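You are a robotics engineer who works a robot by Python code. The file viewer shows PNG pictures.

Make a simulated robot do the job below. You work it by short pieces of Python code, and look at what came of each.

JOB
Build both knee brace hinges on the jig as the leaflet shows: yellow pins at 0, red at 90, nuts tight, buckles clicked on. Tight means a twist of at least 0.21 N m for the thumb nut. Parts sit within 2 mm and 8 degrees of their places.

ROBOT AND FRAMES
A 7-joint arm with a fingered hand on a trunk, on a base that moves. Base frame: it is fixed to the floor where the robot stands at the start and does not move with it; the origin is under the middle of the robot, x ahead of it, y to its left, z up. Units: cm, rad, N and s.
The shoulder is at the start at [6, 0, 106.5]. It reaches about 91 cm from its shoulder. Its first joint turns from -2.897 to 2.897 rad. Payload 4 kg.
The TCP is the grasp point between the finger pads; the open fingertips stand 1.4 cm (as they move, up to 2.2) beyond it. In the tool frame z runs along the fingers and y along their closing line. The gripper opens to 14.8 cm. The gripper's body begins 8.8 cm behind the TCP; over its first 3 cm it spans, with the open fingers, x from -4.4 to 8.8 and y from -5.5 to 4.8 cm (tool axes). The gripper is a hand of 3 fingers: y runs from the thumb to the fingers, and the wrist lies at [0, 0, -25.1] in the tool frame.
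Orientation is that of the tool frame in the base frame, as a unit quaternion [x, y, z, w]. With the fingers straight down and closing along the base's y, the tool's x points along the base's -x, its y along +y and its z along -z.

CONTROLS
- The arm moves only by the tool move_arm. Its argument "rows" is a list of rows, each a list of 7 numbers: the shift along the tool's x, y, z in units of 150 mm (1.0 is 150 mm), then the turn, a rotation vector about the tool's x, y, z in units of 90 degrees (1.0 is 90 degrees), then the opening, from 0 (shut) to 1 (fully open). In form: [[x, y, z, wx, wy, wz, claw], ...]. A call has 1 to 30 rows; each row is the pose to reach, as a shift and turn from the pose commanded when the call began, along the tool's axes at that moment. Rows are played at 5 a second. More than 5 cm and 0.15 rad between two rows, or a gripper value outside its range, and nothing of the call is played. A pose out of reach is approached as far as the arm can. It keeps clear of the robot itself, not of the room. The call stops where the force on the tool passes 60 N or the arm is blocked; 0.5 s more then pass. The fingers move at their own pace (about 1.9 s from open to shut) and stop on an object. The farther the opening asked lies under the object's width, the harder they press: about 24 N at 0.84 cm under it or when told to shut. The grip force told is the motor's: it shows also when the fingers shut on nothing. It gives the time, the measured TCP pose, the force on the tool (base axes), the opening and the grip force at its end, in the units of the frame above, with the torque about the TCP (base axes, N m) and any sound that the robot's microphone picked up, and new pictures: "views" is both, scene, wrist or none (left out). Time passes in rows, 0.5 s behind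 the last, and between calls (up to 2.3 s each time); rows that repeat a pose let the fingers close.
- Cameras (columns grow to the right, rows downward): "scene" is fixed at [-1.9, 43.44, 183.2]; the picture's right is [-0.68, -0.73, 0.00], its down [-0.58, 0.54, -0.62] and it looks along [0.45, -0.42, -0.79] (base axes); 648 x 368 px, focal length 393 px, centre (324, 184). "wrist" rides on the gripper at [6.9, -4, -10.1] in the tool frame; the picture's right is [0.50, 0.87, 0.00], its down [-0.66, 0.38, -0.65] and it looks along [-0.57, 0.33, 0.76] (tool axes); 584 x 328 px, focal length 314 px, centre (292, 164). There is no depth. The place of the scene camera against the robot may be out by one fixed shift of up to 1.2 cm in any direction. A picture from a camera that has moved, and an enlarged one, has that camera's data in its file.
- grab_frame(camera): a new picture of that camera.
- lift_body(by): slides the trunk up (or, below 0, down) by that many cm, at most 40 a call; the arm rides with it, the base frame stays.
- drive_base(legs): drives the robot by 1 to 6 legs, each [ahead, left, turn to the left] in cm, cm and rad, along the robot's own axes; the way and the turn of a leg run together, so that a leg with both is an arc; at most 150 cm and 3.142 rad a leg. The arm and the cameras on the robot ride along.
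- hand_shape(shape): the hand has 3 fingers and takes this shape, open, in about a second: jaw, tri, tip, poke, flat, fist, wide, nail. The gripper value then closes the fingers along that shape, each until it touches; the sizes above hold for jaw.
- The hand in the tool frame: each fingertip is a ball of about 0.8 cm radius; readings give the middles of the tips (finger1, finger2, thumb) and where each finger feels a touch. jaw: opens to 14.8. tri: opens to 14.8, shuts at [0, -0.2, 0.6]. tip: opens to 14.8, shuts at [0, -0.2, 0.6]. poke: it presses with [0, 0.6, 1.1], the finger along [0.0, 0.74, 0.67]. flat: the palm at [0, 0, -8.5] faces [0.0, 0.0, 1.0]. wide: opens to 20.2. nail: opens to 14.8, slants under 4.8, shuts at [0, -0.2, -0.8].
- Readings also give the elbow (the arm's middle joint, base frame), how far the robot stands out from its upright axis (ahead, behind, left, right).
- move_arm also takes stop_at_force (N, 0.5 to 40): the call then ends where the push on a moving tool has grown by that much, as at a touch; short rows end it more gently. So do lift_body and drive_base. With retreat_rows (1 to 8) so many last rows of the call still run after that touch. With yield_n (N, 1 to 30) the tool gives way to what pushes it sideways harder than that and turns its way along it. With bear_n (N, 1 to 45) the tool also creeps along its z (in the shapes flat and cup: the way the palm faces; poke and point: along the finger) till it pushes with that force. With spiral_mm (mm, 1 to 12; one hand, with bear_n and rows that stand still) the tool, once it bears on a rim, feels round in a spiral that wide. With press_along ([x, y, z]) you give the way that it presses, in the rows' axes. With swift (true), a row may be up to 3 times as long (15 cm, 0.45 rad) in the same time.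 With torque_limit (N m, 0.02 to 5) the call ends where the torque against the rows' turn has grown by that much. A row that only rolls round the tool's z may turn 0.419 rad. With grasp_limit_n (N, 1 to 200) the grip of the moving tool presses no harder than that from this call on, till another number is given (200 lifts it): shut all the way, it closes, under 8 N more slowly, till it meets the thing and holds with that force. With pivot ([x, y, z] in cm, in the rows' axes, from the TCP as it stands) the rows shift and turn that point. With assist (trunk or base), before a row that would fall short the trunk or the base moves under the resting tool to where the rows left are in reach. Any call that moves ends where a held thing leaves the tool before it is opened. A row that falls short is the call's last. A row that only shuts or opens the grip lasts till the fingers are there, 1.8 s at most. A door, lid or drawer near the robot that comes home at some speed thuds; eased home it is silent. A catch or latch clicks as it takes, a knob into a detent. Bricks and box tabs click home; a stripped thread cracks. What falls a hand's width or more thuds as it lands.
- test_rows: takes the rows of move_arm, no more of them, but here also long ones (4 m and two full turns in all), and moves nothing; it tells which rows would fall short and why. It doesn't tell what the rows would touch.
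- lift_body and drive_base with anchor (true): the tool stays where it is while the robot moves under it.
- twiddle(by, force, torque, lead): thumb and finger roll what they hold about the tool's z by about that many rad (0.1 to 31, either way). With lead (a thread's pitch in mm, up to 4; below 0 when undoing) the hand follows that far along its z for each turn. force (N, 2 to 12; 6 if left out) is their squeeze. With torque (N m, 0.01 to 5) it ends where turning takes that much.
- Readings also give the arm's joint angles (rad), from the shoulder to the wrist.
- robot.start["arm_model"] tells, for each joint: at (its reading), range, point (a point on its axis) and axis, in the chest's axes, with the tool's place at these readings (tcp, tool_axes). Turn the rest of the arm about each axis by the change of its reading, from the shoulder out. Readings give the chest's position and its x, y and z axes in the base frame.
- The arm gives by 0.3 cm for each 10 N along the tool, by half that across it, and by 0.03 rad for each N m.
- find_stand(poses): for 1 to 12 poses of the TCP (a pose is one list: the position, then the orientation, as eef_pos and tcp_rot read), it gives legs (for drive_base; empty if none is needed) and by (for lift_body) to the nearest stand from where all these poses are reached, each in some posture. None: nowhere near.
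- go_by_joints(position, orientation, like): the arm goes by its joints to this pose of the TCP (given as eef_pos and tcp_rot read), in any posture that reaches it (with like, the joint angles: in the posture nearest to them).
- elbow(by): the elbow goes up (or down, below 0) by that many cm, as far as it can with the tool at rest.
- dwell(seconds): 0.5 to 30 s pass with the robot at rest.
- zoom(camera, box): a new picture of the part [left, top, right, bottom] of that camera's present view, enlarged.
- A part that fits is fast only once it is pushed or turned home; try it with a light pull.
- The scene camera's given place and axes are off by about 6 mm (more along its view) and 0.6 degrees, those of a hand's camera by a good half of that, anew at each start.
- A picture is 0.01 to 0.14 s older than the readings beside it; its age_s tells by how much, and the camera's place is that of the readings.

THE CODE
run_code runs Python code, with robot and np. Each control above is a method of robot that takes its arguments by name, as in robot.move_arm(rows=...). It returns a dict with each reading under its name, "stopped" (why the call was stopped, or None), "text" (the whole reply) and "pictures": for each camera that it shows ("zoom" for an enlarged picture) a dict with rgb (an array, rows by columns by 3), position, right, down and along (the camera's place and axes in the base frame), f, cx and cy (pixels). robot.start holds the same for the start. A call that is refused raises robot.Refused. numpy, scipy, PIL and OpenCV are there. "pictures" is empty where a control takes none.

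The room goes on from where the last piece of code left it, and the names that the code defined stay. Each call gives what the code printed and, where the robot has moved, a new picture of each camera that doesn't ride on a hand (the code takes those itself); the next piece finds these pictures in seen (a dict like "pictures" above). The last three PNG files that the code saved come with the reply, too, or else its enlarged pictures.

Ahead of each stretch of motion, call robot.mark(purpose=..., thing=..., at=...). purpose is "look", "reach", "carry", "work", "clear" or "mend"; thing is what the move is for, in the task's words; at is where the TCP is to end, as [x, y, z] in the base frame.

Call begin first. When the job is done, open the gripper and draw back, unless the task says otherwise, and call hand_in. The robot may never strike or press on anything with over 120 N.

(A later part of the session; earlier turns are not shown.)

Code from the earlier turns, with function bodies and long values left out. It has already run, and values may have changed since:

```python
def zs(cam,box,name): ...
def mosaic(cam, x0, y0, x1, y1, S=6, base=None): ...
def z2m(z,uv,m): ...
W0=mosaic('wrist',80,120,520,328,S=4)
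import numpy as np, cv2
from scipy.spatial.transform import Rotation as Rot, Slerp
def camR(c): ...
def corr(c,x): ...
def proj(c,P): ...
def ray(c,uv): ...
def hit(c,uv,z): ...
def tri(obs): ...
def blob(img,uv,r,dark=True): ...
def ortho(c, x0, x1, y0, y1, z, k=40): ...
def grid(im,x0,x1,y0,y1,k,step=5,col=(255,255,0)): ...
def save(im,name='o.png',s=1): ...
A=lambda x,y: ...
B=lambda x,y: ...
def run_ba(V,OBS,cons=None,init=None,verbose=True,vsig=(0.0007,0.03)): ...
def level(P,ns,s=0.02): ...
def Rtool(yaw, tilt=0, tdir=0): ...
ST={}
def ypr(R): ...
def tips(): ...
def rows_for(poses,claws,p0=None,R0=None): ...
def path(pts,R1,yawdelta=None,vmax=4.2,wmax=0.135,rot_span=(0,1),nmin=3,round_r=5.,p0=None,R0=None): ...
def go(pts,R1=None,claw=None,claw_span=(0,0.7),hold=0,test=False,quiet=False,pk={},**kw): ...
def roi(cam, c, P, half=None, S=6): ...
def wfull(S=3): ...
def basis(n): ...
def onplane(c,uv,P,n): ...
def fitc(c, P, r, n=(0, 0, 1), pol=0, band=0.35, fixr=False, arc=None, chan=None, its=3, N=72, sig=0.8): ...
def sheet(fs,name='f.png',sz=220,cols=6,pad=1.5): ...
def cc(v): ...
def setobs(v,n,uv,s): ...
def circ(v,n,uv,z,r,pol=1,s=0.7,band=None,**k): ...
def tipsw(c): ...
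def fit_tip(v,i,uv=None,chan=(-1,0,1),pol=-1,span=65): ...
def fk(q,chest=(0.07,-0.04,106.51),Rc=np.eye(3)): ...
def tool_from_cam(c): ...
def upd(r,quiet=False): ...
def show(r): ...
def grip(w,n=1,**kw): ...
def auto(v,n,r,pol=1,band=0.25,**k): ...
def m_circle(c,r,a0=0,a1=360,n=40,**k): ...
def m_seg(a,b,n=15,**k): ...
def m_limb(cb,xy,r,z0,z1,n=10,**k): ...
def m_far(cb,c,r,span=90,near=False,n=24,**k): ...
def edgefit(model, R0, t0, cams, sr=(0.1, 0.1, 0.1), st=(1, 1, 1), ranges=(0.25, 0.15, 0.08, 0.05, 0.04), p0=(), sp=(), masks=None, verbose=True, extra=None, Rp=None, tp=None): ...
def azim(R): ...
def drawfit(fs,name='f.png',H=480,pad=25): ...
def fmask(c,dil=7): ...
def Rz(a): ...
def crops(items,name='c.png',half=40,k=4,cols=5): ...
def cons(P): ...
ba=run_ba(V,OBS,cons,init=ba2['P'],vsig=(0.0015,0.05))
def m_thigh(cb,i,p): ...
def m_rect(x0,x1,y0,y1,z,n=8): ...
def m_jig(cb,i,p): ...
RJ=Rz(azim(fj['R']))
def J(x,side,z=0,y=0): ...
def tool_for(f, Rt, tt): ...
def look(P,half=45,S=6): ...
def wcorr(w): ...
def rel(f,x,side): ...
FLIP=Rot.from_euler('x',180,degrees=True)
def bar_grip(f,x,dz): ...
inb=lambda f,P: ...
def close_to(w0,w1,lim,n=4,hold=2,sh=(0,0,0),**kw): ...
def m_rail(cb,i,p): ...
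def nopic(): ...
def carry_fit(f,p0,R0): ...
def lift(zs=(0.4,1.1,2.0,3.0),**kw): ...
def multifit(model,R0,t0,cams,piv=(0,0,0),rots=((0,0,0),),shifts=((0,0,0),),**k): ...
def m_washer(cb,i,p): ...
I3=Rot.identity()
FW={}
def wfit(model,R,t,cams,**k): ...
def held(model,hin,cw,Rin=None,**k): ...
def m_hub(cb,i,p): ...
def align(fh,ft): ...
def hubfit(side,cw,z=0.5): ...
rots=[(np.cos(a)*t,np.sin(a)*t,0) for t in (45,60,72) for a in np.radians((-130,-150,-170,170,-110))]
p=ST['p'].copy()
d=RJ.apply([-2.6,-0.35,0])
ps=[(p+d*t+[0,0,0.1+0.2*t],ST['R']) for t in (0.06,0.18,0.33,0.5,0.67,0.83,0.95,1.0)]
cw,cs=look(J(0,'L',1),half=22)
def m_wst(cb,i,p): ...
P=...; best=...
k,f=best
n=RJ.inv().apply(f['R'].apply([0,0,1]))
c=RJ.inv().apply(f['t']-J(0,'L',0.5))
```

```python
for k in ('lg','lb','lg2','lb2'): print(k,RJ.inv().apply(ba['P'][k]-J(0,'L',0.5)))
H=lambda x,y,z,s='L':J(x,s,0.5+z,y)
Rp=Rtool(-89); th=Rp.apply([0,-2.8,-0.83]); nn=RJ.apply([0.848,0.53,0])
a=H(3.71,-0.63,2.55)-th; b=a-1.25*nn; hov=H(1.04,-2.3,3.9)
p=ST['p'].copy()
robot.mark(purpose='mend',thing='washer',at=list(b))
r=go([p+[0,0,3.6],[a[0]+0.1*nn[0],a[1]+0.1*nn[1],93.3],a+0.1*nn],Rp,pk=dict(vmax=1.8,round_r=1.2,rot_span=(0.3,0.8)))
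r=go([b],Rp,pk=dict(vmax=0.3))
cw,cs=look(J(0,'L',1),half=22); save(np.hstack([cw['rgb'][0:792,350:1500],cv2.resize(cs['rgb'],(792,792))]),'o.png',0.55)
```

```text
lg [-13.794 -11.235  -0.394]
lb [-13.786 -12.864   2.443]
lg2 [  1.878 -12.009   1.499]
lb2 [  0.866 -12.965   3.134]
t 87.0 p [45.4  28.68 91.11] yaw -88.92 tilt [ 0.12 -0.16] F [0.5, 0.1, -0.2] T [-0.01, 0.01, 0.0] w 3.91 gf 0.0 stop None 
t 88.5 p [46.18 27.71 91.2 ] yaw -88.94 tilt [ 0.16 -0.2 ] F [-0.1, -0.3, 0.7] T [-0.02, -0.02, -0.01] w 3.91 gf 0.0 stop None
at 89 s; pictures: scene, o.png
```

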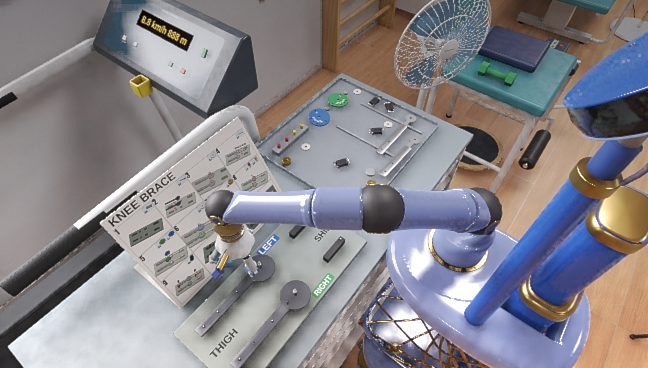

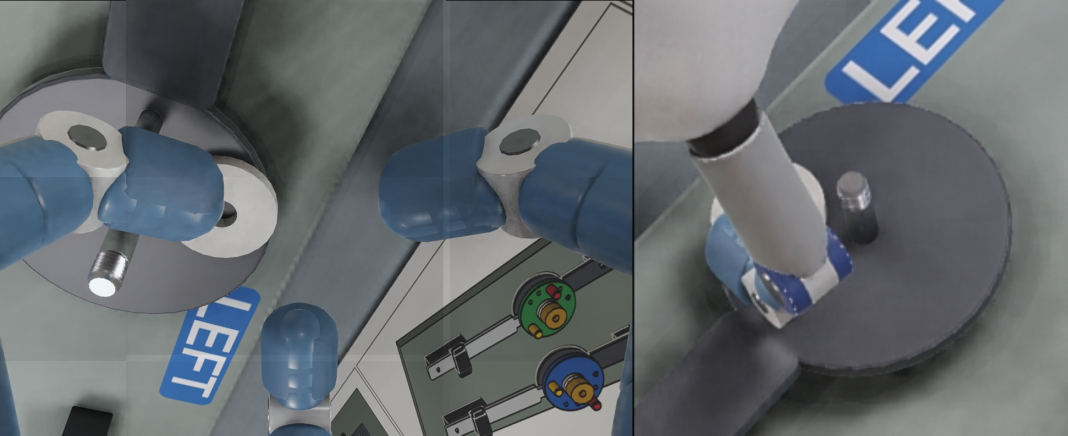

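```python
P=hit(cw,(350+222/0.55,212/0.55),89.83)
fl=wfit(m_washer,I3,P,[cw],sr=(0.01,0.01,1e-4),st=(0.5,0.5,0.003),shifts=[(0,0,0),(0.15,0,0),(0,0.15,0),(-0.15,0,0),(0,-0.15,0)])
ft=hubfit('L',cw); c=RJ.inv().apply(fl['t']-ft['t']); print('washer in hub',c)
for az in range(60,110,5):
    u=np.array([np.cos(np.radians(az)),np.sin(np.radians(az))]); s=np.linspace(2.2,5,30)[:,None]*u+c[:2]
    print(az,np.linalg.norm(s,axis=1).min().round(2)-0.39,np.linalg.norm(s-[3,0],axis=1).min().round(2)-0.275)
drawfit([fl,ft],H=250)
```

```text
inl [64] of 114 t [44.548 26.288 89.83 ] az 0.00 n [ 0.   -0.39] par []
  inl [86] of 222 t [42.544 24.661 89.432] az 100.01 n [-0.03  0.19] par []
  hub shift [-0.064 -0.163  0.001]
washer in hub [ 1.256 -2.256  0.397]
60 1.9899999999999998 0.11499999999999999
65 1.81 0.355
70 1.63 0.595
75 1.44 0.8250000000000001
80 1.25 1.0550000000000002
85 1.06 1.2650000000000001
90 0.87 1.4649999999999999
95 0.66 1.665
100 0.45999999999999996 1.855
105 0.24 2.045
at 89 s; pictures: f.png
```

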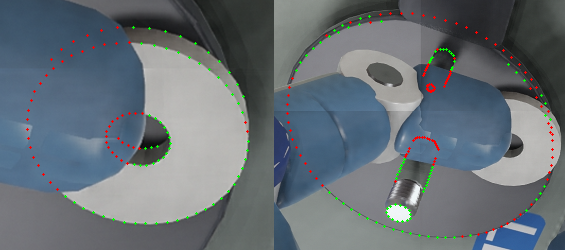

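```python
Rp=Rtool(-87.5); w=fl['t']*[1,1,0]+(J(0,'L')-ft['t'])*[0.5,0.5,0]
robot.mark(purpose='mend',thing='washer',at=[w[0],w[1],89.4])
r=go([w+[0,0,91.4],w+[0,0,90.2]],Rp,pk=dict(vmax=1.2,round_r=0.8))
cw=wcorr(wfull()); fl=wfit(m_washer,I3,fl['t'],[cw],sr=(0.01,0.01,1e-4),st=(0.5,0.5,0.003),shifts=[(0,0,0),(0.1,0.1,0)])
w=fl['t']*[1,1,0]-ST['R'].apply([0.04,-0.03,0])*[1,1,0]
r=go(w+[0,0,89.1],Rp,pk=dict(vmax=0.35),stop_at_force=2.5); tips()
cw=wcorr(wfull()); fl=wfit(m_washer,I3,fl['t'],[cw],sr=(0.01,0.01,1e-4),st=(0.5,0.5,0.003),shifts=[(0,0,0),(0.1,0.1,0)]); print(ST['R'].inv().apply(fl['t']-ST['p']))
drawfit(fl,H=250,pad=100)
```

```text
t 89.9 p [44.64 26.4  90.19] yaw -87.33 tilt [-0.48 -0.02] F [0.0, 0.0, 0.0] T [0.04, -0.03, 0.01] w 3.91 gf 0.1 stop None 
  inl [109] of 114 t [44.596 26.44  89.829] az 0.00 n [ 0.09 -0.47] par []
t 91.7 p [44.53 26.34 89.4 ] yaw -87.36 tilt [-0.13  0.19] F [0.7, -0.6, 1.3] T [-0.03, 0.0, 0.0] w 3.95 gf 0.1 stop stopped in row 6: the force on the tool changed by as much as was asked; the commanded pose now lies on the row's line, as far along as the tool got {'touch': [None, [-2.09, 1.0, 0.0], [-0.02, -2.71, 0.03]], 'stopped in row 6': "the force on the tool changed by as much as was asked; the commanded pose now lies on the row's line, as far along as the tool got"}
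tips [[2.36, 1.39, -0.85], [-2.39, 1.41, -0.74], [0.01, -2.82, -0.82]] q [-1.194, 0.909, -0.742, 1.318, 0.63, 1.148, 0.515] chest [5.64, -20.13, 106.41]
  inl [111] of 114 t [44.538 26.343 89.828] az 0.00 n [ 0.04 -0.21] par []
[ 0.008  0.007 -0.425]
at 92 s; pictures: scene, f.png
```

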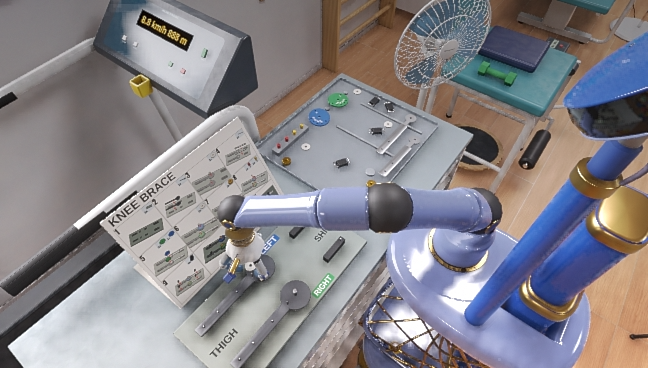

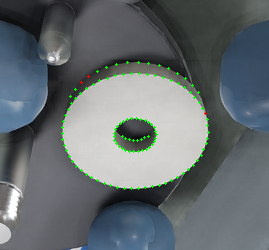

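```python
r=upd(robot.move_arm(rows=[[0,0,0,0,0,0,w/14.8] for w in (3.5,3.1,2.8,2.5,2.5,0,0,0,0)],grasp_limit_n=5,bear_n=3)); ST['claw']=0; tips()
r=lift((0.25,0.7,1.4,2.2,3.0,3.6))
cw=wcorr(wfull()); save(cw['rgb'][150:750,500:1300],'w.png',0.6)
```

```text
t 94.2 p [44.6  26.38 89.24] yaw -87.37 tilt [0.12 0.03] F [-1.1, 0.0, 4.0] T [-0.02, 0.04, 0.01] w 2.74 gf 4.4 stop None {'mean force': [-0.46, 0.09, 2.75], 'touch': [[1.3, 0.53, -0.5], [-1.16, 0.52, -0.38], [-0.05, -1.77, -0.36]]}
tips [[1.62, 1.01, -1.05], [-1.67, 1.0, -1.0], [0.07, -2.28, -0.92]] q [-1.197, 0.913, -0.744, 1.316, 0.627, 1.147, 0.52] chest [5.63, -20.15, 106.41]
t 95.9 p [44.55 26.35 92.74] yaw -87.39 tilt [ 0.16 -0.06] F [0.3, 0.8, -0.6] T [0.03, -0.02, -0.03] w 2.54 gf 4.8 stop None {'touch': [[1.32, 0.57, -0.34], [-1.42, 0.43, -0.19], [-0.41, -1.6, -0.19]]}
tips [[1.62, 1.01, -1.05], [-1.64, 0.99, -0.88], [0.0, -2.05, -0.9]] q [-1.201, 0.866, -0.759, 1.285, 0.59, 1.215, 0.545] chest [5.65, -20.12, 106.41]
at 96 s; pictures: scene, w.png
```

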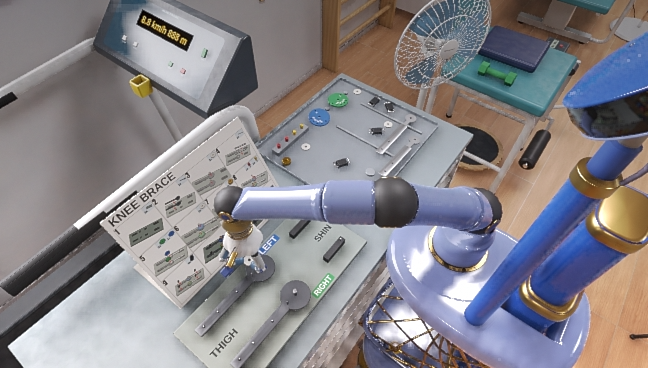

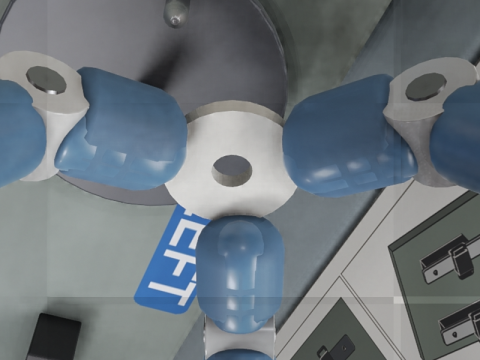

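```python
fh=held(m_washer,[0.0,-0.05,-0.35],cw,sr=(0.08,0.08,1e-4),st=(0.3,0.3,0.2))
hin=ST['R'].inv().apply(fh['t']-ST['p'])
Rp=Rtool(-95); pt=J(0,'L',0.5+2.85+0.45+0.4)-Rp.apply(hin)+[-0.05,-0.05,0]
robot.mark(purpose='carry',thing='washer',at=list(pt-[0,0,1]))
r=go([(ST['p']+pt)/2+[0,0,0.5],pt],Rp,pk=dict(vmax=1.2,round_r=1.5)); tips()
cw,cs=look(J(0,'L',3),half=22)
fh=held(m_washer,hin,cw,sr=(0.08,0.08,1e-4),st=(0.3,0.3,0.1)); ft=hubfit('L',cw); e=align(fh,ft); print('err',e,'gap',fh['t'][2]-0.4-ft['t'][2]-2.85)
drawfit([fh,ft],H=380,pad=30); save(cs['rgb'],'s.png',1.5)
```

```text
inl [74] of 114 t [44.368 26.319 93.055] az 92.60 n [ 0.34 -0.31] par []
  in tool [-0.022 -0.182 -0.312]
t 97.3 p [42.72 24.81 92.78] yaw -94.9 tilt [0.1  0.38] F [0.6, 0.2, 0.1] T [0.02, 0.03, 0.01] w 2.33 gf 3.8 stop None {'touch': [[1.3, 0.71, -0.1], [-1.43, 0.3, -0.22], [-0.42, -1.5, -0.16]]}
tips [[1.55, 1.04, -0.77], [-1.63, 0.91, -0.88], [0.0, -2.05, -0.9]] q [-1.265, 0.806, -0.792, 1.414, 0.599, 1.164, 0.648] chest [5.64, -20.12, 106.41]
  inl [74] of 114 t [42.574 24.853 92.994] az 85.11 n [2.28 0.69] par []
  in tool [ 0.032 -0.145 -0.219]
  inl [82] of 222 t [42.498 24.826 89.431] az 100.32 n [-0.01  0.05] par []
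  hub shift [-0.11   0.003 -0.001]
err [-0.076 -0.027  0.   ] gap 0.3130779751358772
at 97 s; pictures: scene, f.png, s.png
```

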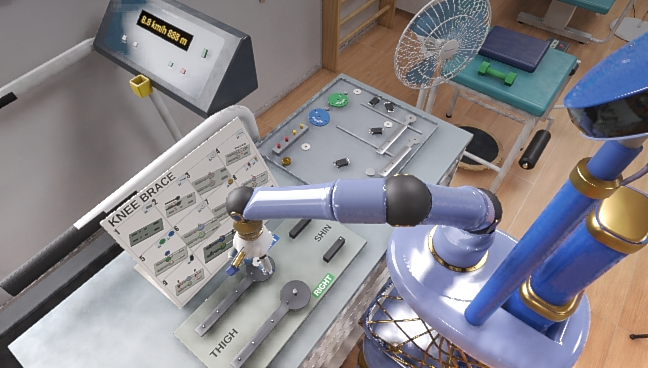

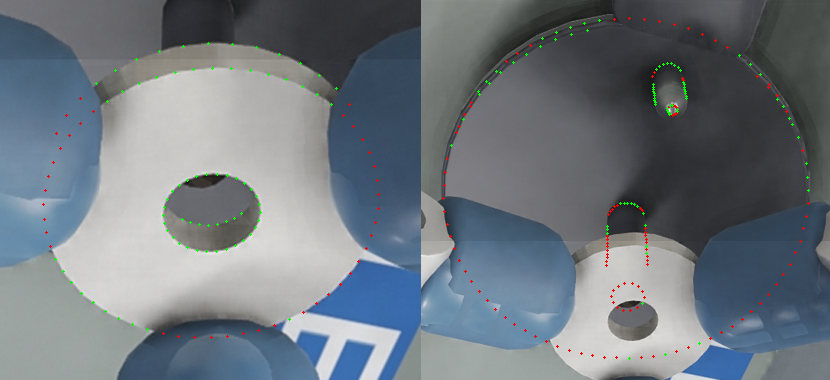

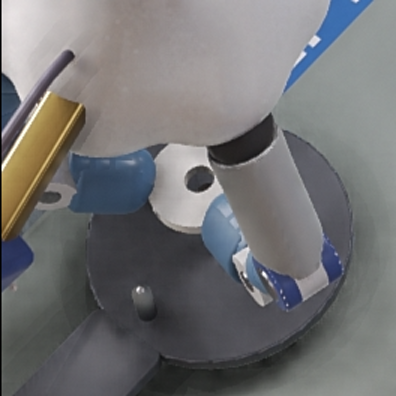

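```python
p=ST['p'].copy()
r=go([p+e+[0,0,-0.15],p+e+[0,0,-1.4]],ST['R'],pk=dict(vmax=0.35,round_r=0.1),stop_at_force=6); tips()
cw=wcorr(wfull()); save(cw['rgb'][150:750,500:1300],'w.png',0.6)
```

```text
t 98.9 p [42.7  24.82 91.54] yaw -94.92 tilt [0.07 0.38] F [-0.7, -0.5, 1.8] T [0.01, 0.0, 0.01] w 2.28 gf 5.2 stop None {'touch': [[1.4, 0.63, -0.14], [-1.4, 0.3, -0.21], [-0.41, -1.55, -0.29]]}
tips [[1.55, 1.04, -0.77], [-1.46, 0.93, -0.83], [-0.06, -1.98, -0.88]] q [-1.262, 0.819, -0.78, 1.433, 0.607, 1.133, 0.641] chest [5.64, -20.13, 106.41]
at 99 s; pictures: scene, w.png
```

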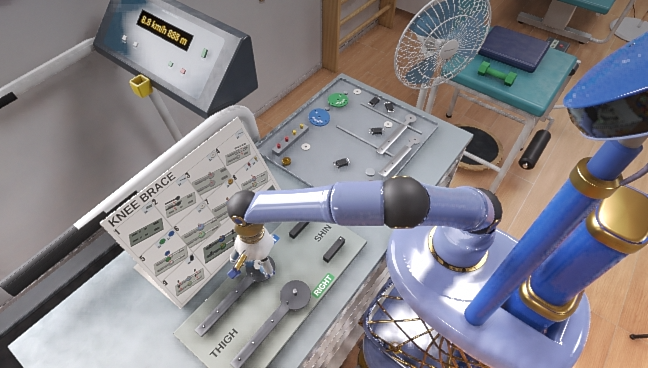

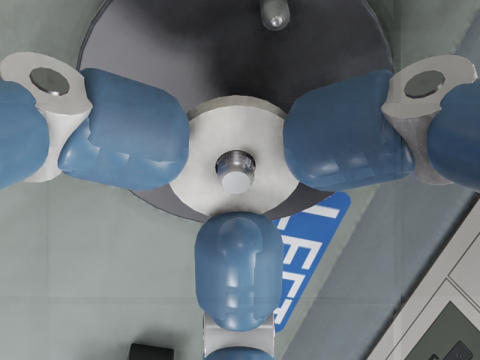

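```python
robot.mark(purpose='clear',thing='washer',at=list(ST['p']+[0,0,5]))
r=upd(robot.move_arm(rows=[[0,0,0,0,0,0,4.0/14.8]])); ST['claw']=4.0/14.8
cw=wcorr(wfull()); fl=wfit(m_washer,I3,J(0,'L',0.9),[cw],sr=(0.02,0.02,1e-4),st=(0.2,0.2,0.2),shifts=[(0,0,0),(-0.1,0,0)]); print(fl['t']-J(0,'L',0.9)); drawfit(fl,H=300,pad=100)
```

```text
t 100.2 p [42.69 24.85 91.49] yaw -94.91 tilt [-0.01  0.37] F [-0.7, 0.2, 0.0] T [0.02, -0.01, 0.01] w 3.93 gf 0.1 stop None {'mean force': [0.05, 0.03, 0.35]}
  inl [93] of 114 t [42.598 24.833 89.768] az -0.00 n [-0.07 -0.19] par []
[-0.009  0.009 -0.064]
at 100 s; pictures: scene, f.png
```

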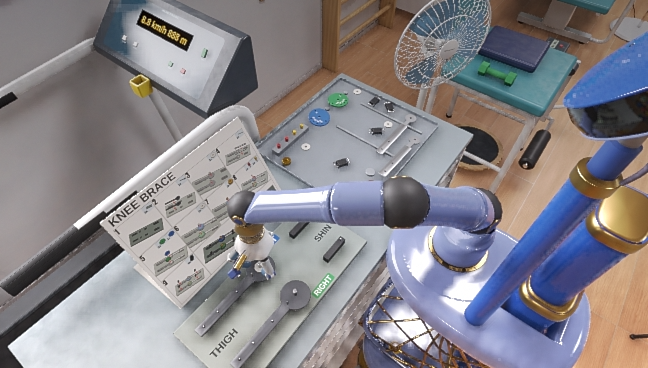

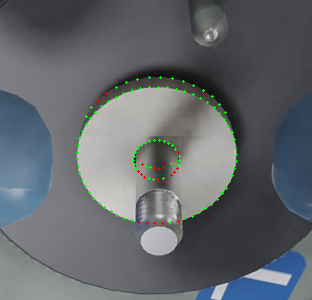

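```python
def approach_flat(w,Rw,via,hov=1.6,open_=4.0,pk=None):
    r=go(via+[np.r_[w[:2],w[2]+hov]],Rw,claw=open_/14.8,pk=pk or dict(round_r=6,rot_span=(0.1,0.85)))
    cw=wcorr(wfull()); fl=wfit(m_washer,I3,w,[cw],sr=(0.01,0.01,1e-4),st=(0.5,0.5,0.003),ranges=(0.4,0.25,0.12,0.06,0.04)); print('shift',fl['t']-w)
    t=fl['t']*[1,1,0]-ST['R'].apply([0.03,-0.05,0])*[1,1,0]
    r=go([t+[0,0,w[2]+0.5],t+[0,0,w[2]-0.75]],Rw,pk=dict(vmax=0.45,round_r=0.3),stop_at_force=2.5); tips()
    cw=wcorr(wfull()); fl=wfit(m_washer,I3,fl['t'],[cw],sr=(0.01,0.01,1e-4),st=(0.5,0.5,0.003)); print('in tool',ST['R'].inv().apply(fl['t']-ST['p']))
    return fl
w=FW['w2']['t']; Rw=Rtool(-85)
robot.mark(purpose='reach',thing='washer',at=[w[0],w[1],86.45])
p=ST['p']
fl=approach_flat(w,Rw,[p+[0,0,5],[48,-3,96],w+[-2,0,7]])
drawfit(fl,H=250,pad=100)
```

```text
t 103.9 p [ 69.16 -14.52  88.37] yaw -85.3 tilt [ 0.   -0.01] F [-0.6, 0.0, 0.5] T [0.01, -0.01, 0.01] w 3.95 gf 0.1 stop None 
  inl [109] of 114 t [ 69.409 -14.171  86.841] az -0.00 n [-0.21 -0.06] par []
shift [-0.074 -0.115  0.   ]
t 106.1 p [ 69.65 -13.95  86.38] yaw -84.8 tilt [-0.05 -0.07] F [0.6, 0.6, 0.7] T [0.03, -0.01, 0.02] w 3.97 gf 0.1 stop stopped in row 8: the force on the tool changed by as much as was asked; the commanded pose now lies on the row's line, as far along as the tool got {'touch': [[2.06, 1.25, 0.02], None, None], 'stopped in row 8': "the force on the tool changed by as much as was asked; the commanded pose now lies on the row's line, as far along as the tool got"}
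tips [[2.49, 1.42, -0.79], [-2.4, 1.46, -0.76], [0.04, -2.88, -0.82]] q [-0.3, 1.011, -0.73, 1.204, 0.663, 1.159, -0.367] chest [5.63, -20.04, 106.24]
  inl [107] of 114 t [ 69.458 -14.11   86.84 ] az 0.00 n [ 0.31 -0.55] par []
in tool [-0.145 -0.205 -0.458]
at 106 s; pictures: scene, f.png
```

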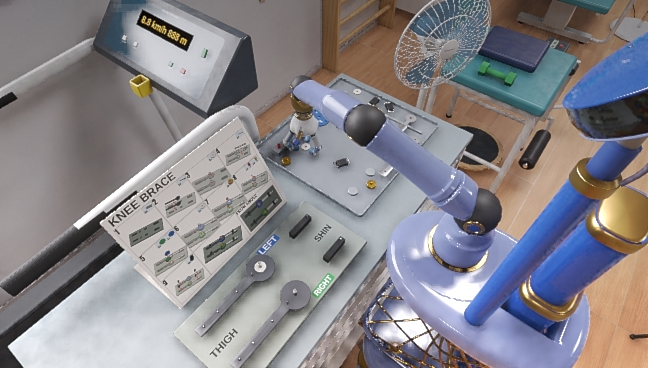

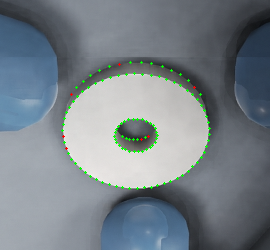

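```python
s=np.array([-0.16,-0.14,0])/15
r=upd(robot.move_arm(rows=[[*s,0,0,0,w_/14.8] for w_ in (3.8,3.4,3.0,2.7,2.4,2.4,0,0,0,0)],grasp_limit_n=4,bear_n=4)); ST['claw']=0; tips()
cw=wcorr(wfull()); fh=held(m_washer,[0.0,-0.1,-0.55],cw,sr=(0.08,0.08,1e-4),st=(0.3,0.3,0.2))
robot.mark(purpose='carry',thing='washer',at=list(J(0,'R',2.6)))
r=lift((0.2,0.5,0.9))
cw=wcorr(wfull()); fh=held(m_washer,[0.0,-0.1,-0.4],cw,sr=(0.08,0.08,1e-4),st=(0.3,0.3,0.2))
drawfit(fh,H=250,pad=100)
```

```text
t 107.8 p [ 69.37 -14.14  86.49] yaw -84.74 tilt [ 0.03 -0.1 ] F [0.0, -0.5, 4.2] T [-0.02, 0.05, 0.0] w 3.25 gf 0.1 stop stopped in row 2: the held thing left the tool; the commanded pose is now the measured one {'touch': [[1.86, 1.0, 0.02], [-1.76, 0.97, 0.07], [0.02, -2.39, 0.06]], 'stopped in row 2': 'the held thing left the tool; the commanded pose is now the measured one'}
tips [[2.12, 1.25, -0.74], [-2.02, 1.19, -0.81], [-0.02, -2.54, -0.72]] q [-0.302, 1.007, -0.728, 1.216, 0.661, 1.154, -0.372] chest [5.6, -20.04, 106.25]
  inl [104] of 114 t [ 69.409 -14.16   86.911] az 95.26 n [-0.11 -0.1 ] par []
  in tool [-0.023  0.035 -0.421]
t 108.9 p [ 69.48 -14.12  87.2 ] yaw -84.79 tilt [-0.04 -0.05] F [-0.4, 0.1, -0.8] T [0.02, 0.02, -0.01] w 2.4 gf 4.1 stop None {'touch': [[1.01, 0.87, -0.09], [-1.32, 0.59, -0.12], [-0.31, -1.54, -0.11]]}
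tips [[1.65, 0.84, -0.89], [-1.66, 0.97, -0.87], [0.04, -2.02, -0.79]] q [-0.302, 0.995, -0.731, 1.213, 0.654, 1.166, -0.367] chest [5.64, -20.04, 106.24]
  inl [79] of 114 t [ 69.449 -14.167  87.455] az 95.21 n [ 1.31 -0.63] par []
  in tool [-0.041 -0.037 -0.255]
at 109 s; pictures: scene, f.png
```

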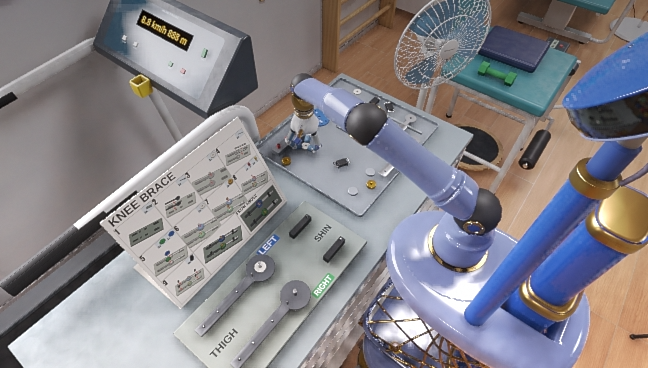

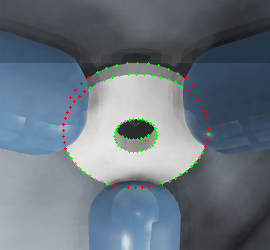

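```python
r=upd(robot.dwell(seconds=2.0)); tips()
cw=wcorr(wfull()); fh=held(m_washer,[-0.04,-0.04,-0.25],cw,sr=(0.08,0.08,1e-4),st=(0.3,0.3,0.2)); nopic()
```

```text
t 110.9 p [ 69.48 -14.13  87.19] yaw -84.78 tilt [-0.05 -0.06] F [0.0, 0.1, 1.2] T [0.04, 0.01, 0.02] w 2.2 gf 3.7 stop None {'mean force': [0.13, -0.29, -0.07], 'touch': [[1.06, 0.87, -0.12], [-1.23, 0.78, -0.01], [-0.31, -1.51, -0.1]]}
tips [[1.72, 0.89, -0.83], [-1.59, 0.89, -0.72], [0.04, -2.02, -0.79]] q [-0.302, 0.995, -0.731, 1.213, 0.654, 1.166, -0.367] chest [5.64, -20.04, 106.24]
  inl [77] of 114 t [ 69.48  -14.189  87.353] az 95.18 n [ 2.23 -1.84] par []
  in tool [-0.056 -0.007 -0.167]
at 111 s; pictures: scene
```

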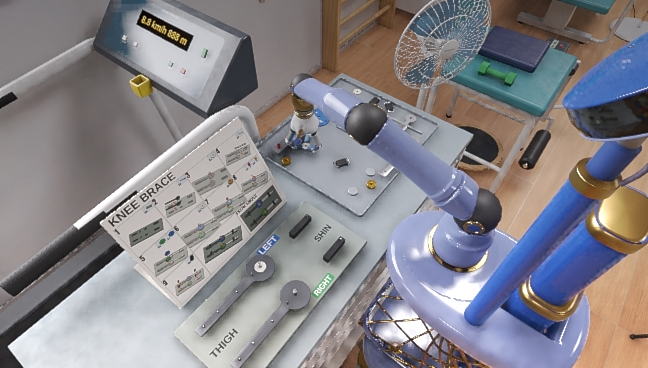

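```python
r=upd(robot.dwell(seconds=2.0)); tips()
cw=wcorr(wfull()); fh=held(m_washer,[-0.05,-0.01,-0.17],cw,sr=(0.08,0.08,1e-4),st=(0.3,0.3,0.2)); drawfit(fh,H=250,pad=100)
```

```text
t 112.9 p [ 69.48 -14.13  87.19] yaw -84.78 tilt [-0.04 -0.05] F [-0.3, -0.6, 1.5] T [0.0, -0.02, -0.02] w 2.26 gf 3.1 stop None {'mean force': [-0.1, 0.07, -0.25], 'touch': [[1.04, 0.9, -0.01], [-1.36, 0.49, -0.07], [-0.36, -1.49, -0.07]]}
tips [[1.72, 0.89, -0.83], [-1.71, 0.98, -0.83], [0.04, -2.02, -0.79]] q [-0.302, 0.995, -0.731, 1.213, 0.654, 1.166, -0.367] chest [5.64, -20.04, 106.24]
  inl [78] of 114 t [ 69.45  -14.176  87.368] az 95.22 n [0.94 0.28] par []
  in tool [-0.04  -0.036 -0.182]
at 113 s; pictures: scene, f.png
```

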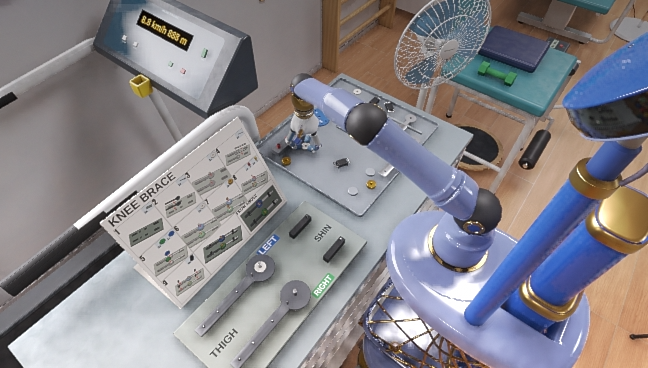

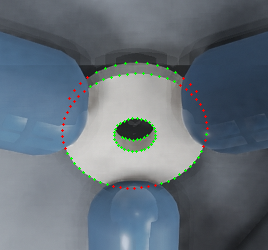

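```python
hin=ST['R'].inv().apply(fh['t']-ST['p']); Rp=Rtool(-92)
pt=J(0,'R',0.5+2.85+0.55+0.4)-Rp.apply(hin); p=ST['p']
r=go([p+[-0.5,0,4],[46,-6,92.5],pt+[3,-8,1],pt],Rp,pk=dict(vmax=3.2,round_r=6),hold=1); tips()
cw,cs=look(J(0,'R',3),half=22)
fh=held(m_washer,hin,cw,sr=(0.08,0.08,1e-4),st=(0.3,0.3,0.1)); ft=hubfit('R',cw); e=align(fh,ft); print('err',e,'gap',fh['t'][2]-0.4-ft['t'][2]-2.85)
fs=edgefit(m_washer,fh['R'],fh['t'],[cs],sr=(0.01,0.01,1e-4),st=(0.5,0.5,0.003),ranges=(0.25,0.15,0.08,0.05)); print('scene err',J(0,'R')-fs['t'])
drawfit([fh,ft,fs],H=330,pad=30)
```

```text
t 117.5 p [30.73 22.97 93.05] yaw -91.99 tilt [-0.23 -0.25] F [-0.7, -0.1, 0.5] T [-0.02, 0.0, -0.03] w 2.2 gf 3.7 stop None {'touch': [[1.15, 0.93, -0.06], [-1.28, 0.52, -0.13], [-0.19, -1.5, -0.11]]}
tips [[1.72, 0.89, -0.83], [-1.71, 0.98, -0.83], [0.04, -2.02, -0.79]] q [-1.588, 0.607, -0.834, 1.754, 0.522, 1.019, 0.761] chest [5.62, -20.02, 106.28]
  inl [78] of 114 t [30.677 22.975 93.205] az 88.01 n [-0.04  0.35] par []
  in tool [ 0.002 -0.054 -0.158]
  inl [76] of 222 t [30.605 22.786 89.431] az 99.75 n [-0.02  0.05] par []
  hub shift [-0.184  0.04  -0.001]
err [-0.072 -0.189  0.   ] gap 0.5242221071942281
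  cam 0 inl 44 / 114 med 0.77
  t [30.836 22.918 93.205] +- [0.011 0.01  0.003] az 88.01 n(deg) [-0.05  0.35] +- [0.55 0.56 0.01] par []
scene err [-0.047 -0.172 -4.274]
at 117 s; pictures: scene, f.png
```

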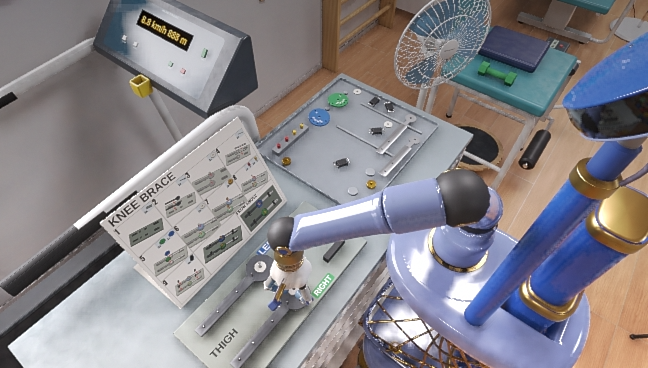

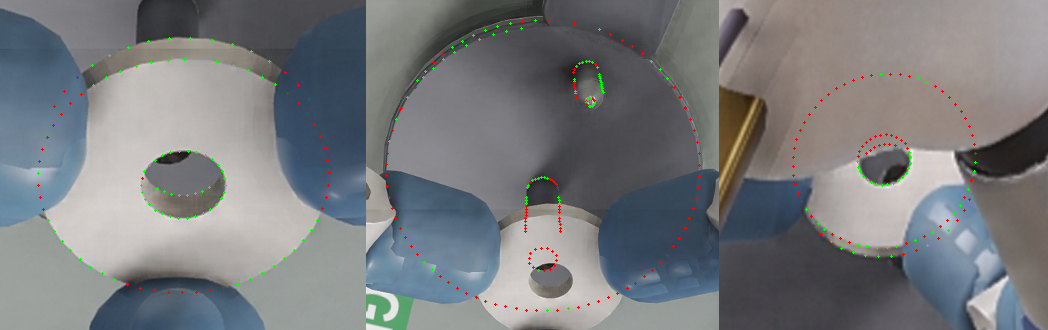

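```python
def thread_washer(side,hin,e,gap,ztop=2.85,fit=None):
    r=go(ST['p']+e+[0,0,-(gap-0.2)],ST['R'],pk=dict(vmax=0.4))
    cw=wcorr(wfull()); fh=held(m_washer,hin,cw,sr=(0.08,0.08,1e-4),st=(0.3,0.3,0.1)); ft=(fit or hubfit)(side,cw); e=align(fh,ft); gap=fh['t'][2]-0.4-J(0,side,0.5+2.85)[2]; print('err',e,'gap',gap)
    if np.linalg.norm(e)>0.13: drawfit([fh,ft],H=330); return False
    p=ST['p'].copy(); r=go([p+e+[0,0,-0.1],p+e+[0,0,-gap-1.0]],ST['R'],pk=dict(vmax=0.35,round_r=0.05),stop_at_force=6); tips()
    cw=wcorr(wfull()); save(cw['rgb'][150:750,500:1300],'w.png',0.5); return True
ok=thread_washer('R',ST['R'].inv().apply(fh['t']-ST['p']),np.array([-0.06,-0.18,0]),0.52)
```

```text
t 118.3 p [30.87 22.69 92.76] yaw -91.99 tilt [-0.2  -0.03] F [0.3, -0.2, 0.2] T [-0.03, -0.02, 0.01] w 2.2 gf 4.0 stop None {'touch': [[1.27, 0.89, -0.08], [-1.34, 0.5, -0.09], [-0.28, -1.52, -0.09]]}
  inl [75] of 114 t [30.819 22.686 92.913] az 88.01 n [-0.1   0.26] par []
  in tool [-0.004 -0.049 -0.149]
  inl [86] of 222 t [30.776 22.755 89.431] az 99.53 n [-0.01  0.1 ] par []
  hub shift [-0.013  0.009 -0.001]
err [-0.043  0.068  0.   ] gap 0.23121757938353937
t 119.7 p [30.78 22.67 91.6 ] yaw -92.08 tilt [-0.21 -0.11] F [-0.1, 0.2, -0.4] T [0.01, -0.01, -0.01] w 2.2 gf 3.6 stop None {'touch': [[1.17, 0.85, -0.11], [-1.29, 0.53, -0.16], [-0.25, -1.62, -0.13]]}
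tips [[1.72, 0.89, -0.83], [-1.71, 0.98, -0.83], [0.04, -2.02, -0.79]] q [-1.592, 0.634, -0.84, 1.78, 0.559, 0.988, 0.731] chest [5.63, -20.03, 106.27]
at 120 s; pictures: scene, w.png
```

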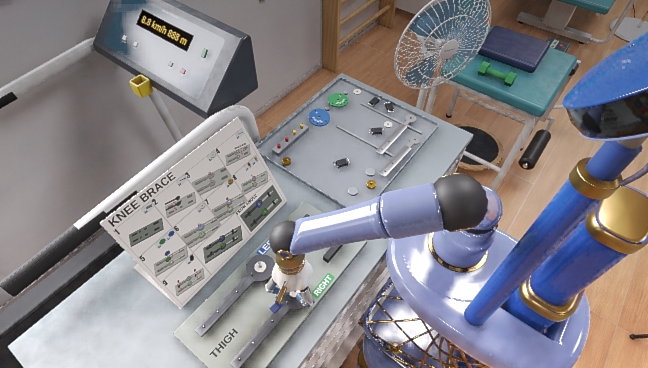

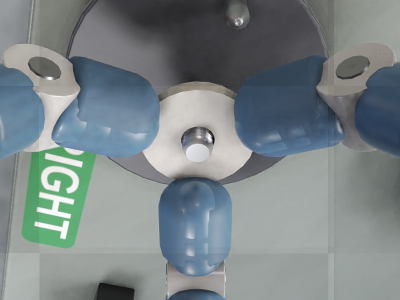

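```python
robot.mark(purpose='clear',thing='washer',at=list(ST['p']+[0,0,5]))
r=upd(robot.move_arm(rows=[[0,0,0,0,0,0,4.0/14.8]]),quiet=True); ST['claw']=4.0/14.8
cw=wcorr(wfull()); fl=wfit(m_washer,I3,J(0,'R',0.9),[cw],sr=(0.02,0.02,1e-4),st=(0.2,0.2,0.2),shifts=[(0,0,0),(-0.1,0,0)]); print(fl['t']-J(0,'R',0.9))
def m_shin(cb,i,p):
    re,rh,hn,x0,hw,x1,xh=p if len(p) else SP
    out=[m_circle([0,0,0],re,25,335,n=50),m_circle([0,0,0],rh,n=30),m_circle([xh,0,0],0.325,n=24),m_far(cb,[0,0,-0.5],rh,35,n=6)]
    for s in (1,-1): out+=[m_seg([2.1,s*hn,0],[x0-0.3,s*hn,0],8),m_seg([x0+0.5,s*hw,-0.05],[x1-0.5,s*hw,-0.05],30)]
    return out
S=cc('S0'); FSH={}
for n,uv,z in (('sA',A(1450,657),87.1),('sB',A(1414,463),87.73)):
    Ph=ba['P'][n+'h']; zs=np.linspace(86.8,88.2,141); d=[np.linalg.norm(hit(S,uv,z_)-Ph) for z_ in zs]; z=zs[np.argmin(np.abs(np.array(d)-19.5))]; Pe=hit(S,uv,z); print(n,Ph,Pe)
    ex=(Ph-Pe)/np.linalg.norm(Ph-Pe); ey=np.cross([0,0,1],ex); ey/=np.linalg.norm(ey); R0=Rot.from_matrix(np.array([ex,ey,np.cross(ex,ey)]).T)
    FSH[n]=edgefit(m_shin,R0,Pe,[S,cc('W0')],masks=[None,fmask(W0)],p0=(1.8,0.43,0.6,4.5,1.25,21.5,19.5),sp=(0.2,0.05,0.2,0.01,0.1,0.01,0.01),sr=(0.02,0.02,0.02),st=(0.2,0.2,0.2),ranges=(0.2,0.12,0.08,0.05))
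    FSH[n]['vis']=FSH[n]['vis'][:1]
SP=FSH['sB']['p']; drawfit([fl]+list(FSH.values()),H=400)
```

```text
inl [88] of 114 t [30.741 22.668 89.774] az -0.00 n [-0.2 -0.1] par []
[-0.047 -0.078 -0.058]
sA [ 43.287 -24.991  88.303] [ 46.602 -44.164  87.06 ]
  cam 0 inl 171 / 186 med 0.12
  cam 1 inl 83 / 186 med 0.30
  t [ 46.592 -44.174  87.068] +- [0.012 0.013 0.016] az 99.74 n(deg) [ 0.73 -3.56] +- [0.1  0.46 0.06] par [ 2.     0.408  0.654  4.5    1.286 21.5   19.501]
sB [ 50.835 -31.78   87.741] [ 54.214 -50.984  87.7  ]
  cam 0 inl 179 / 186 med 0.13
  cam 1 inl 63 / 186 med 0.19
  t [ 54.199 -50.988  87.712] +- [0.013 0.014 0.018] az 99.90 n(deg) [-0.11 -0.1 ] +- [0.1  0.47 0.05] par [ 2.     0.403  0.7    4.5    1.287 21.5   19.5  ]
at 121 s; pictures: scene, f.png
```

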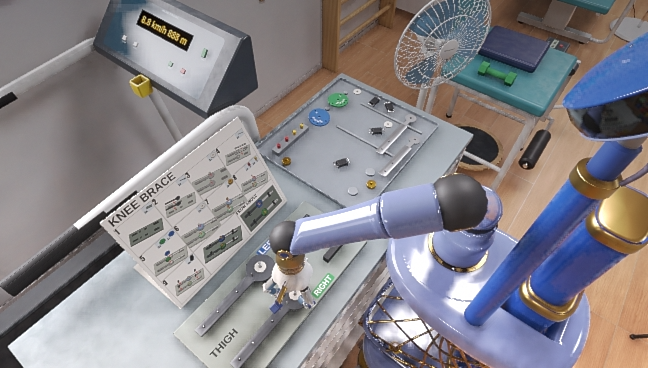

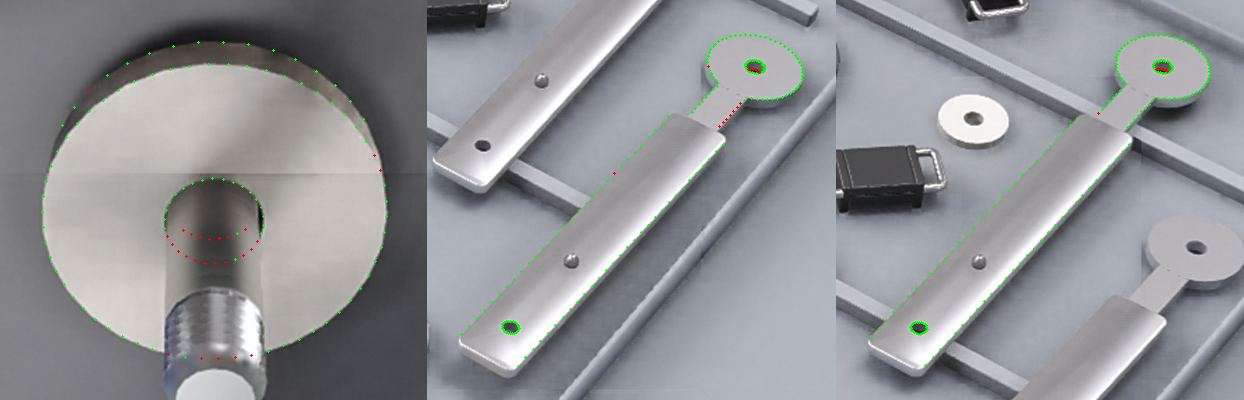

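```python
SP=np.array([2.0,0.43,0.7,4.5,1.27,21.5,19.5])
FLIP2=FLIP*Rot.from_euler('z',180,degrees=True)
def bar_pose(f,x,h,F,roll=0):
    R=f['R']*F*Rot.from_rotvec([roll,0,0],degrees=True); R0=f['R']*F
    return f['t']+f['R'].apply([x,0,h])+R0.apply([0,0.68,0])+R.apply([0,0,0.8]),R
fS=dict(R=Rz(99.9),t=FSH['sB']['t'])
pg,Rg=bar_pose(fS,9.6,-0.36,FLIP2); print(pg,ypr(Rg))
robot.mark(purpose='reach',thing='shin bar',at=list(pg))
p=ST['p']; pts=[p+[0,0,6],[43,-12,97],pg+[-1,3,8],pg+[0,0,2.6]]; pk=dict(yawdelta=-168,round_r=6,rot_span=(0.05,0.92),wmax=0.145)
go(pts,Rg,test=True,pk=pk)
r=go(pts,Rg,claw=4.8/14.8,pk=pk,hold=1); tips()
cw,cs=look(pg,half=35)
fw=wfit(m_shin,fS['R'],fS['t'],[cw],sr=(0.003,0.003,0.01),st=(0.4,0.4,0.005),ranges=(0.4,0.25,0.12,0.06,0.04)); print('shift',fw['t']-fS['t'],'tips',inb(fw,tipsw(cw)))
save(cw['rgb'],'w.png',0.55)
```

```text
[ 51.879 -41.648  86.552] (np.float64(99.9), array([0., 0.]))
25 rows every row is in reach
fingertips at the last pose, as now bent (base frame): [[50.9, -44.2, 89.9], [50.0, -39.5, 89.9], [54.6, -41.2, 89.9]]
t 126.8 p [ 51.77 -41.51  89.13] yaw 100.02 tilt [0.19 0.23] F [0.4, -1.0, 0.2] T [-0.01, 0.0, -0.01] w 4.92 gf 0.0 stop None 
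tips [[2.68, 1.64, -0.82], [-2.81, 1.63, -0.83], [-0.04, -3.24, -0.81]] q [-0.115, 0.871, -1.15, 1.801, 0.902, 1.103, 1.77] chest [5.63, -20.05, 106.22]
  inl [51] of 186 t [ 54.248 -51.135  87.713] az 99.66 n [ 0.13 -0.33] par []
shift [ 0.049 -0.147  0.001] tips [[ 7.224  2.456  2.178]
 [12.713  2.481  2.172]
 [ 9.974 -2.407  2.185]]
at 127 s; pictures: scene, w.png
```

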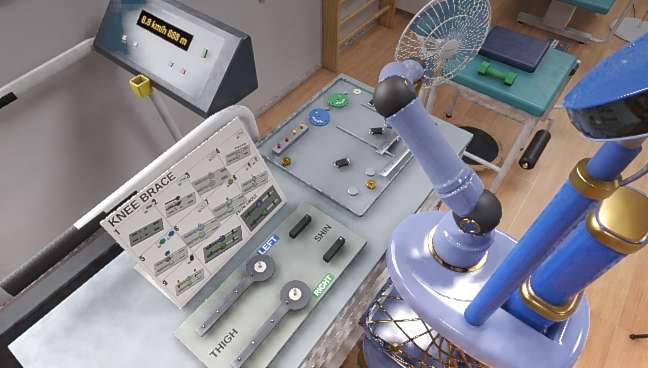

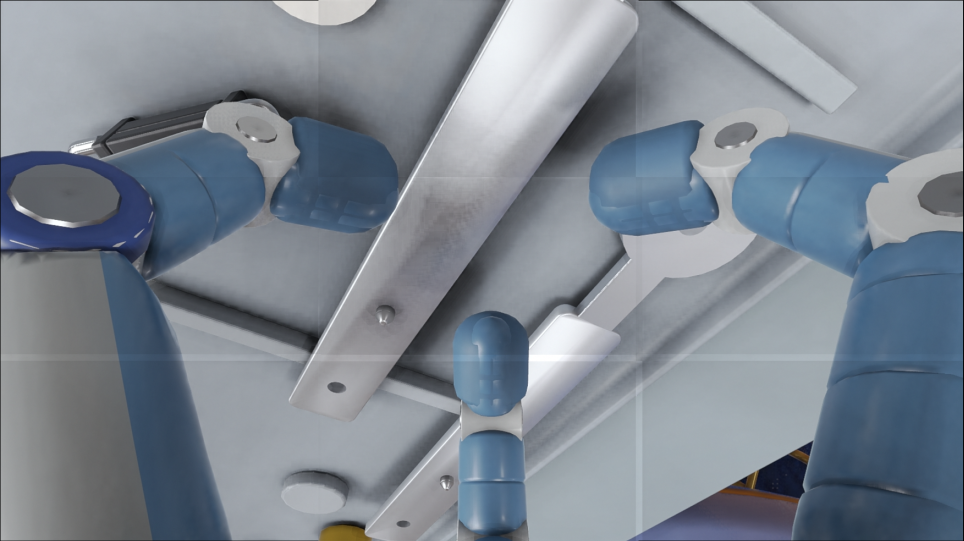

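```python
pg2=np.r_[(ST['p']+fS['R'].apply([-0.25,-0.12,0]))[:2],86.55]
r=go([pg2+[0,0,1.2],pg2],Rg,pk=dict(vmax=0.8,round_r=0.4),stop_at_force=3); tips()
def close_bar(sh=(0,0,0),lim=14):
    s=np.array(sh)/15
    r=upd(robot.move_arm(rows=[[*s,0,0,0,w/14.8] for w in (4.4,4.0,3.6,3.3,3.0,3.0,0,0,0,0)],grasp_limit_n=lim)); ST['claw']=0; tips(); return r
if ST['p'][2]<86.75:
    r=close_bar((0,0,np.clip(ST['p'][2]-86.56,-0.1,0.15)))
cw,cs=look(pg,half=35); save(cw['rgb'],'w.png',0.45)
```

```text
t 128.3 p [ 51.86 -41.88  86.51] yaw 100.02 tilt [0.07 0.2 ] F [-0.4, -0.4, 0.9] T [0.08, 0.01, -0.03] w 4.85 gf 0.0 stop None {'touch': [None, [-2.16, 1.67, 0.02], None]}
tips [[2.68, 1.64, -0.82], [-2.72, 1.52, -0.87], [-0.04, -3.24, -0.81]] q [-0.079, 0.911, -1.1, 1.803, 0.942, 1.061, 1.745] chest [5.62, -20.05, 106.23]
t 130.8 p [ 51.87 -41.87  86.52] yaw 100.03 tilt [0.15 0.25] F [0.2, 0.5, 0.9] T [0.01, 0.0, 0.01] w 2.87 gf 14.0 stop None {'mean force': [-0.15, 0.13, 0.69], 'touch': [[1.45, 0.43, -0.97], [-1.53, 0.47, -1.03], [-0.07, -2.12, -0.77]]}
tips [[1.47, 1.07, -0.98], [-1.48, 1.14, -0.94], [-0.01, -2.65, -0.77]] q [-0.08, 0.909, -1.1, 1.805, 0.944, 1.059, 1.744] chest [5.63, -20.05, 106.22]
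at 131 s; pictures: scene, w.png
```

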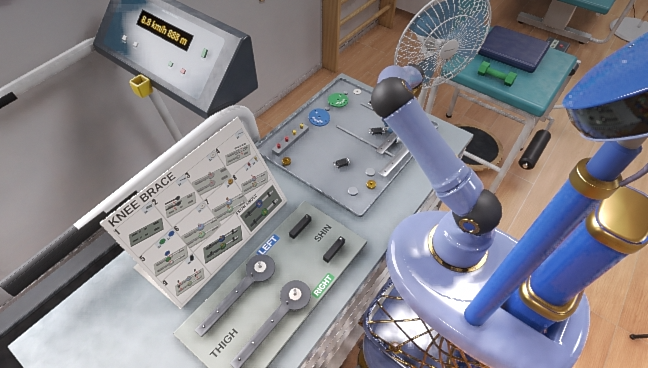

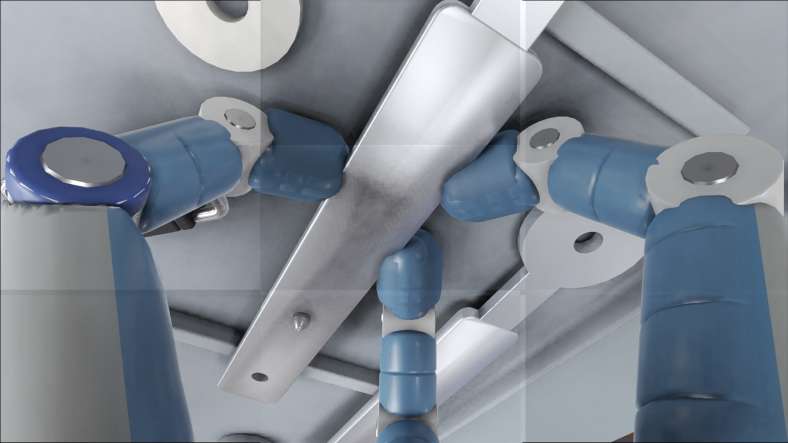

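```python
cwA=cw
def m_shin(cb,i,p):
    re,rh,hn,x0,hw,x1,xh=p if len(p) else SP
    out=[m_circle([0,0,0],re,25,335,n=50),m_circle([0,0,0],rh,n=30),m_circle([xh,0,0],0.325,n=30),m_far(cb,[0,0,-0.5],rh,35,n=6),m_seg([x1,-0.9,-0.03],[x1,0.9,-0.03],8)]
    for s in (1,-1):
        zz=-0.45 if cb[1]*s>hw else -0.05
        out+=[m_seg([2.1,s*hn,0],[x0-0.3,s*hn,0],8),m_seg([x0+0.5,s*hw,zz],[x1-0.5,s*hw,zz],30)]
    return out
fw=wfit(m_shin,fS['R'],fS['t']+[0,0,0.1],[cw,cs],sr=(0.02,0.02,0.02),st=(0.3,0.3,0.1),ranges=(0.3,0.2,0.12,0.06,0.04)); print(inb(fw,tipsw(cw)))
RS=Rz(azim(RJ)-180)
pt,Rt=tool_for(fw,RS,J(0,'L',1.4)); print(pt,ypr(Rt))
robot.mark(purpose='carry',thing='shin bar',at=list(pt))
p0,R0=ST['p'].copy(),ST['R']; p=p0
pts=[p+[0,0,9],[45,-16,97],[43,2,97],pt+[0,0,3.6]]; pk=dict(yawdelta=180,round_r=7,rot_span=(0.1,0.8),wmax=0.135,vmax=3.5)
go(pts,Rt,test=True,pk=pk)
r=go(pts,Rt,pk=pk,hold=1); tips()
Rn,tn=carry_fit(fw,p0,R0); cw,cs=look(J(-8,'L',3),half=50)
fw=wfit(m_shin,Rn,tn,[cw,cs],piv=(9.6,0,0),rots=[(0,b,0) for b in (-1.5,0,1.5)],sr=(0.03,0.03,0.03),st=(0.3,0.3,0.3))
def rels(f,x,side): return RJ.inv().apply(f['t']+f['R'].apply([x,0,0])-J(-x,side,1.4))
print(rels(fw,0,'L'),rels(fw,19.5,'L')); drawfit(fw,H=450)
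```

```text
inl [73, 67] of 200 t [ 54.321 -51.067  87.802] az 100.15 n [2.41 0.32] par []
[[ 8.016  1.855 -0.401]
 [10.966  1.918 -0.438]
 [ 9.489 -1.873 -0.437]]
[44.978 15.609 89.004] (np.float64(-80.14), array([-2.56, -0.56]))
31 rows every row is in reach
fingertips at the last pose, as now bent (base frame): [[46.3, 17.3, 93.2], [46.8, 14.4, 93.2], [42.9, 15.2, 93.2]]
t 134.5 p [ 45.51 -16.54  96.63] yaw -158.23 tilt [-1.    0.85] F [-0.2, -1.0, -0.7] T [-0.02, -0.02, 0.01] w 2.62 gf 14.2 stop None {'touch': [[1.17, 0.52, -1.07], [-1.17, 0.57, -1.11], [0.02, -2.08, -0.84]]}
t 138.0 p [45.19 15.8  92.79] yaw -80.09 tilt [-2.62 -0.47] F [-0.6, 0.3, -1.1] T [0.03, -0.03, 0.02] w 2.58 gf 13.6 stop None {'touch': [[1.16, 0.5, -1.07], [-1.18, 0.5, -1.06], [0.0, -2.16, -0.75]]}
tips [[1.11, 1.02, -1.28], [-1.16, 1.11, -1.19], [0.0, -2.59, -0.72]] q [-1.063, 0.63, -0.625, 1.625, 0.431, 1.068, 0.297] chest [5.58, -20.22, 106.41]
  inl [65, 157] of 200 t [42.666 25.113 94.378] az -79.66 n [-5.4  -2.19] par []
[ 0.275 -0.108  4.047] [ 0.279 -0.233  3.642]
at 138 s; pictures: scene, f.png
```

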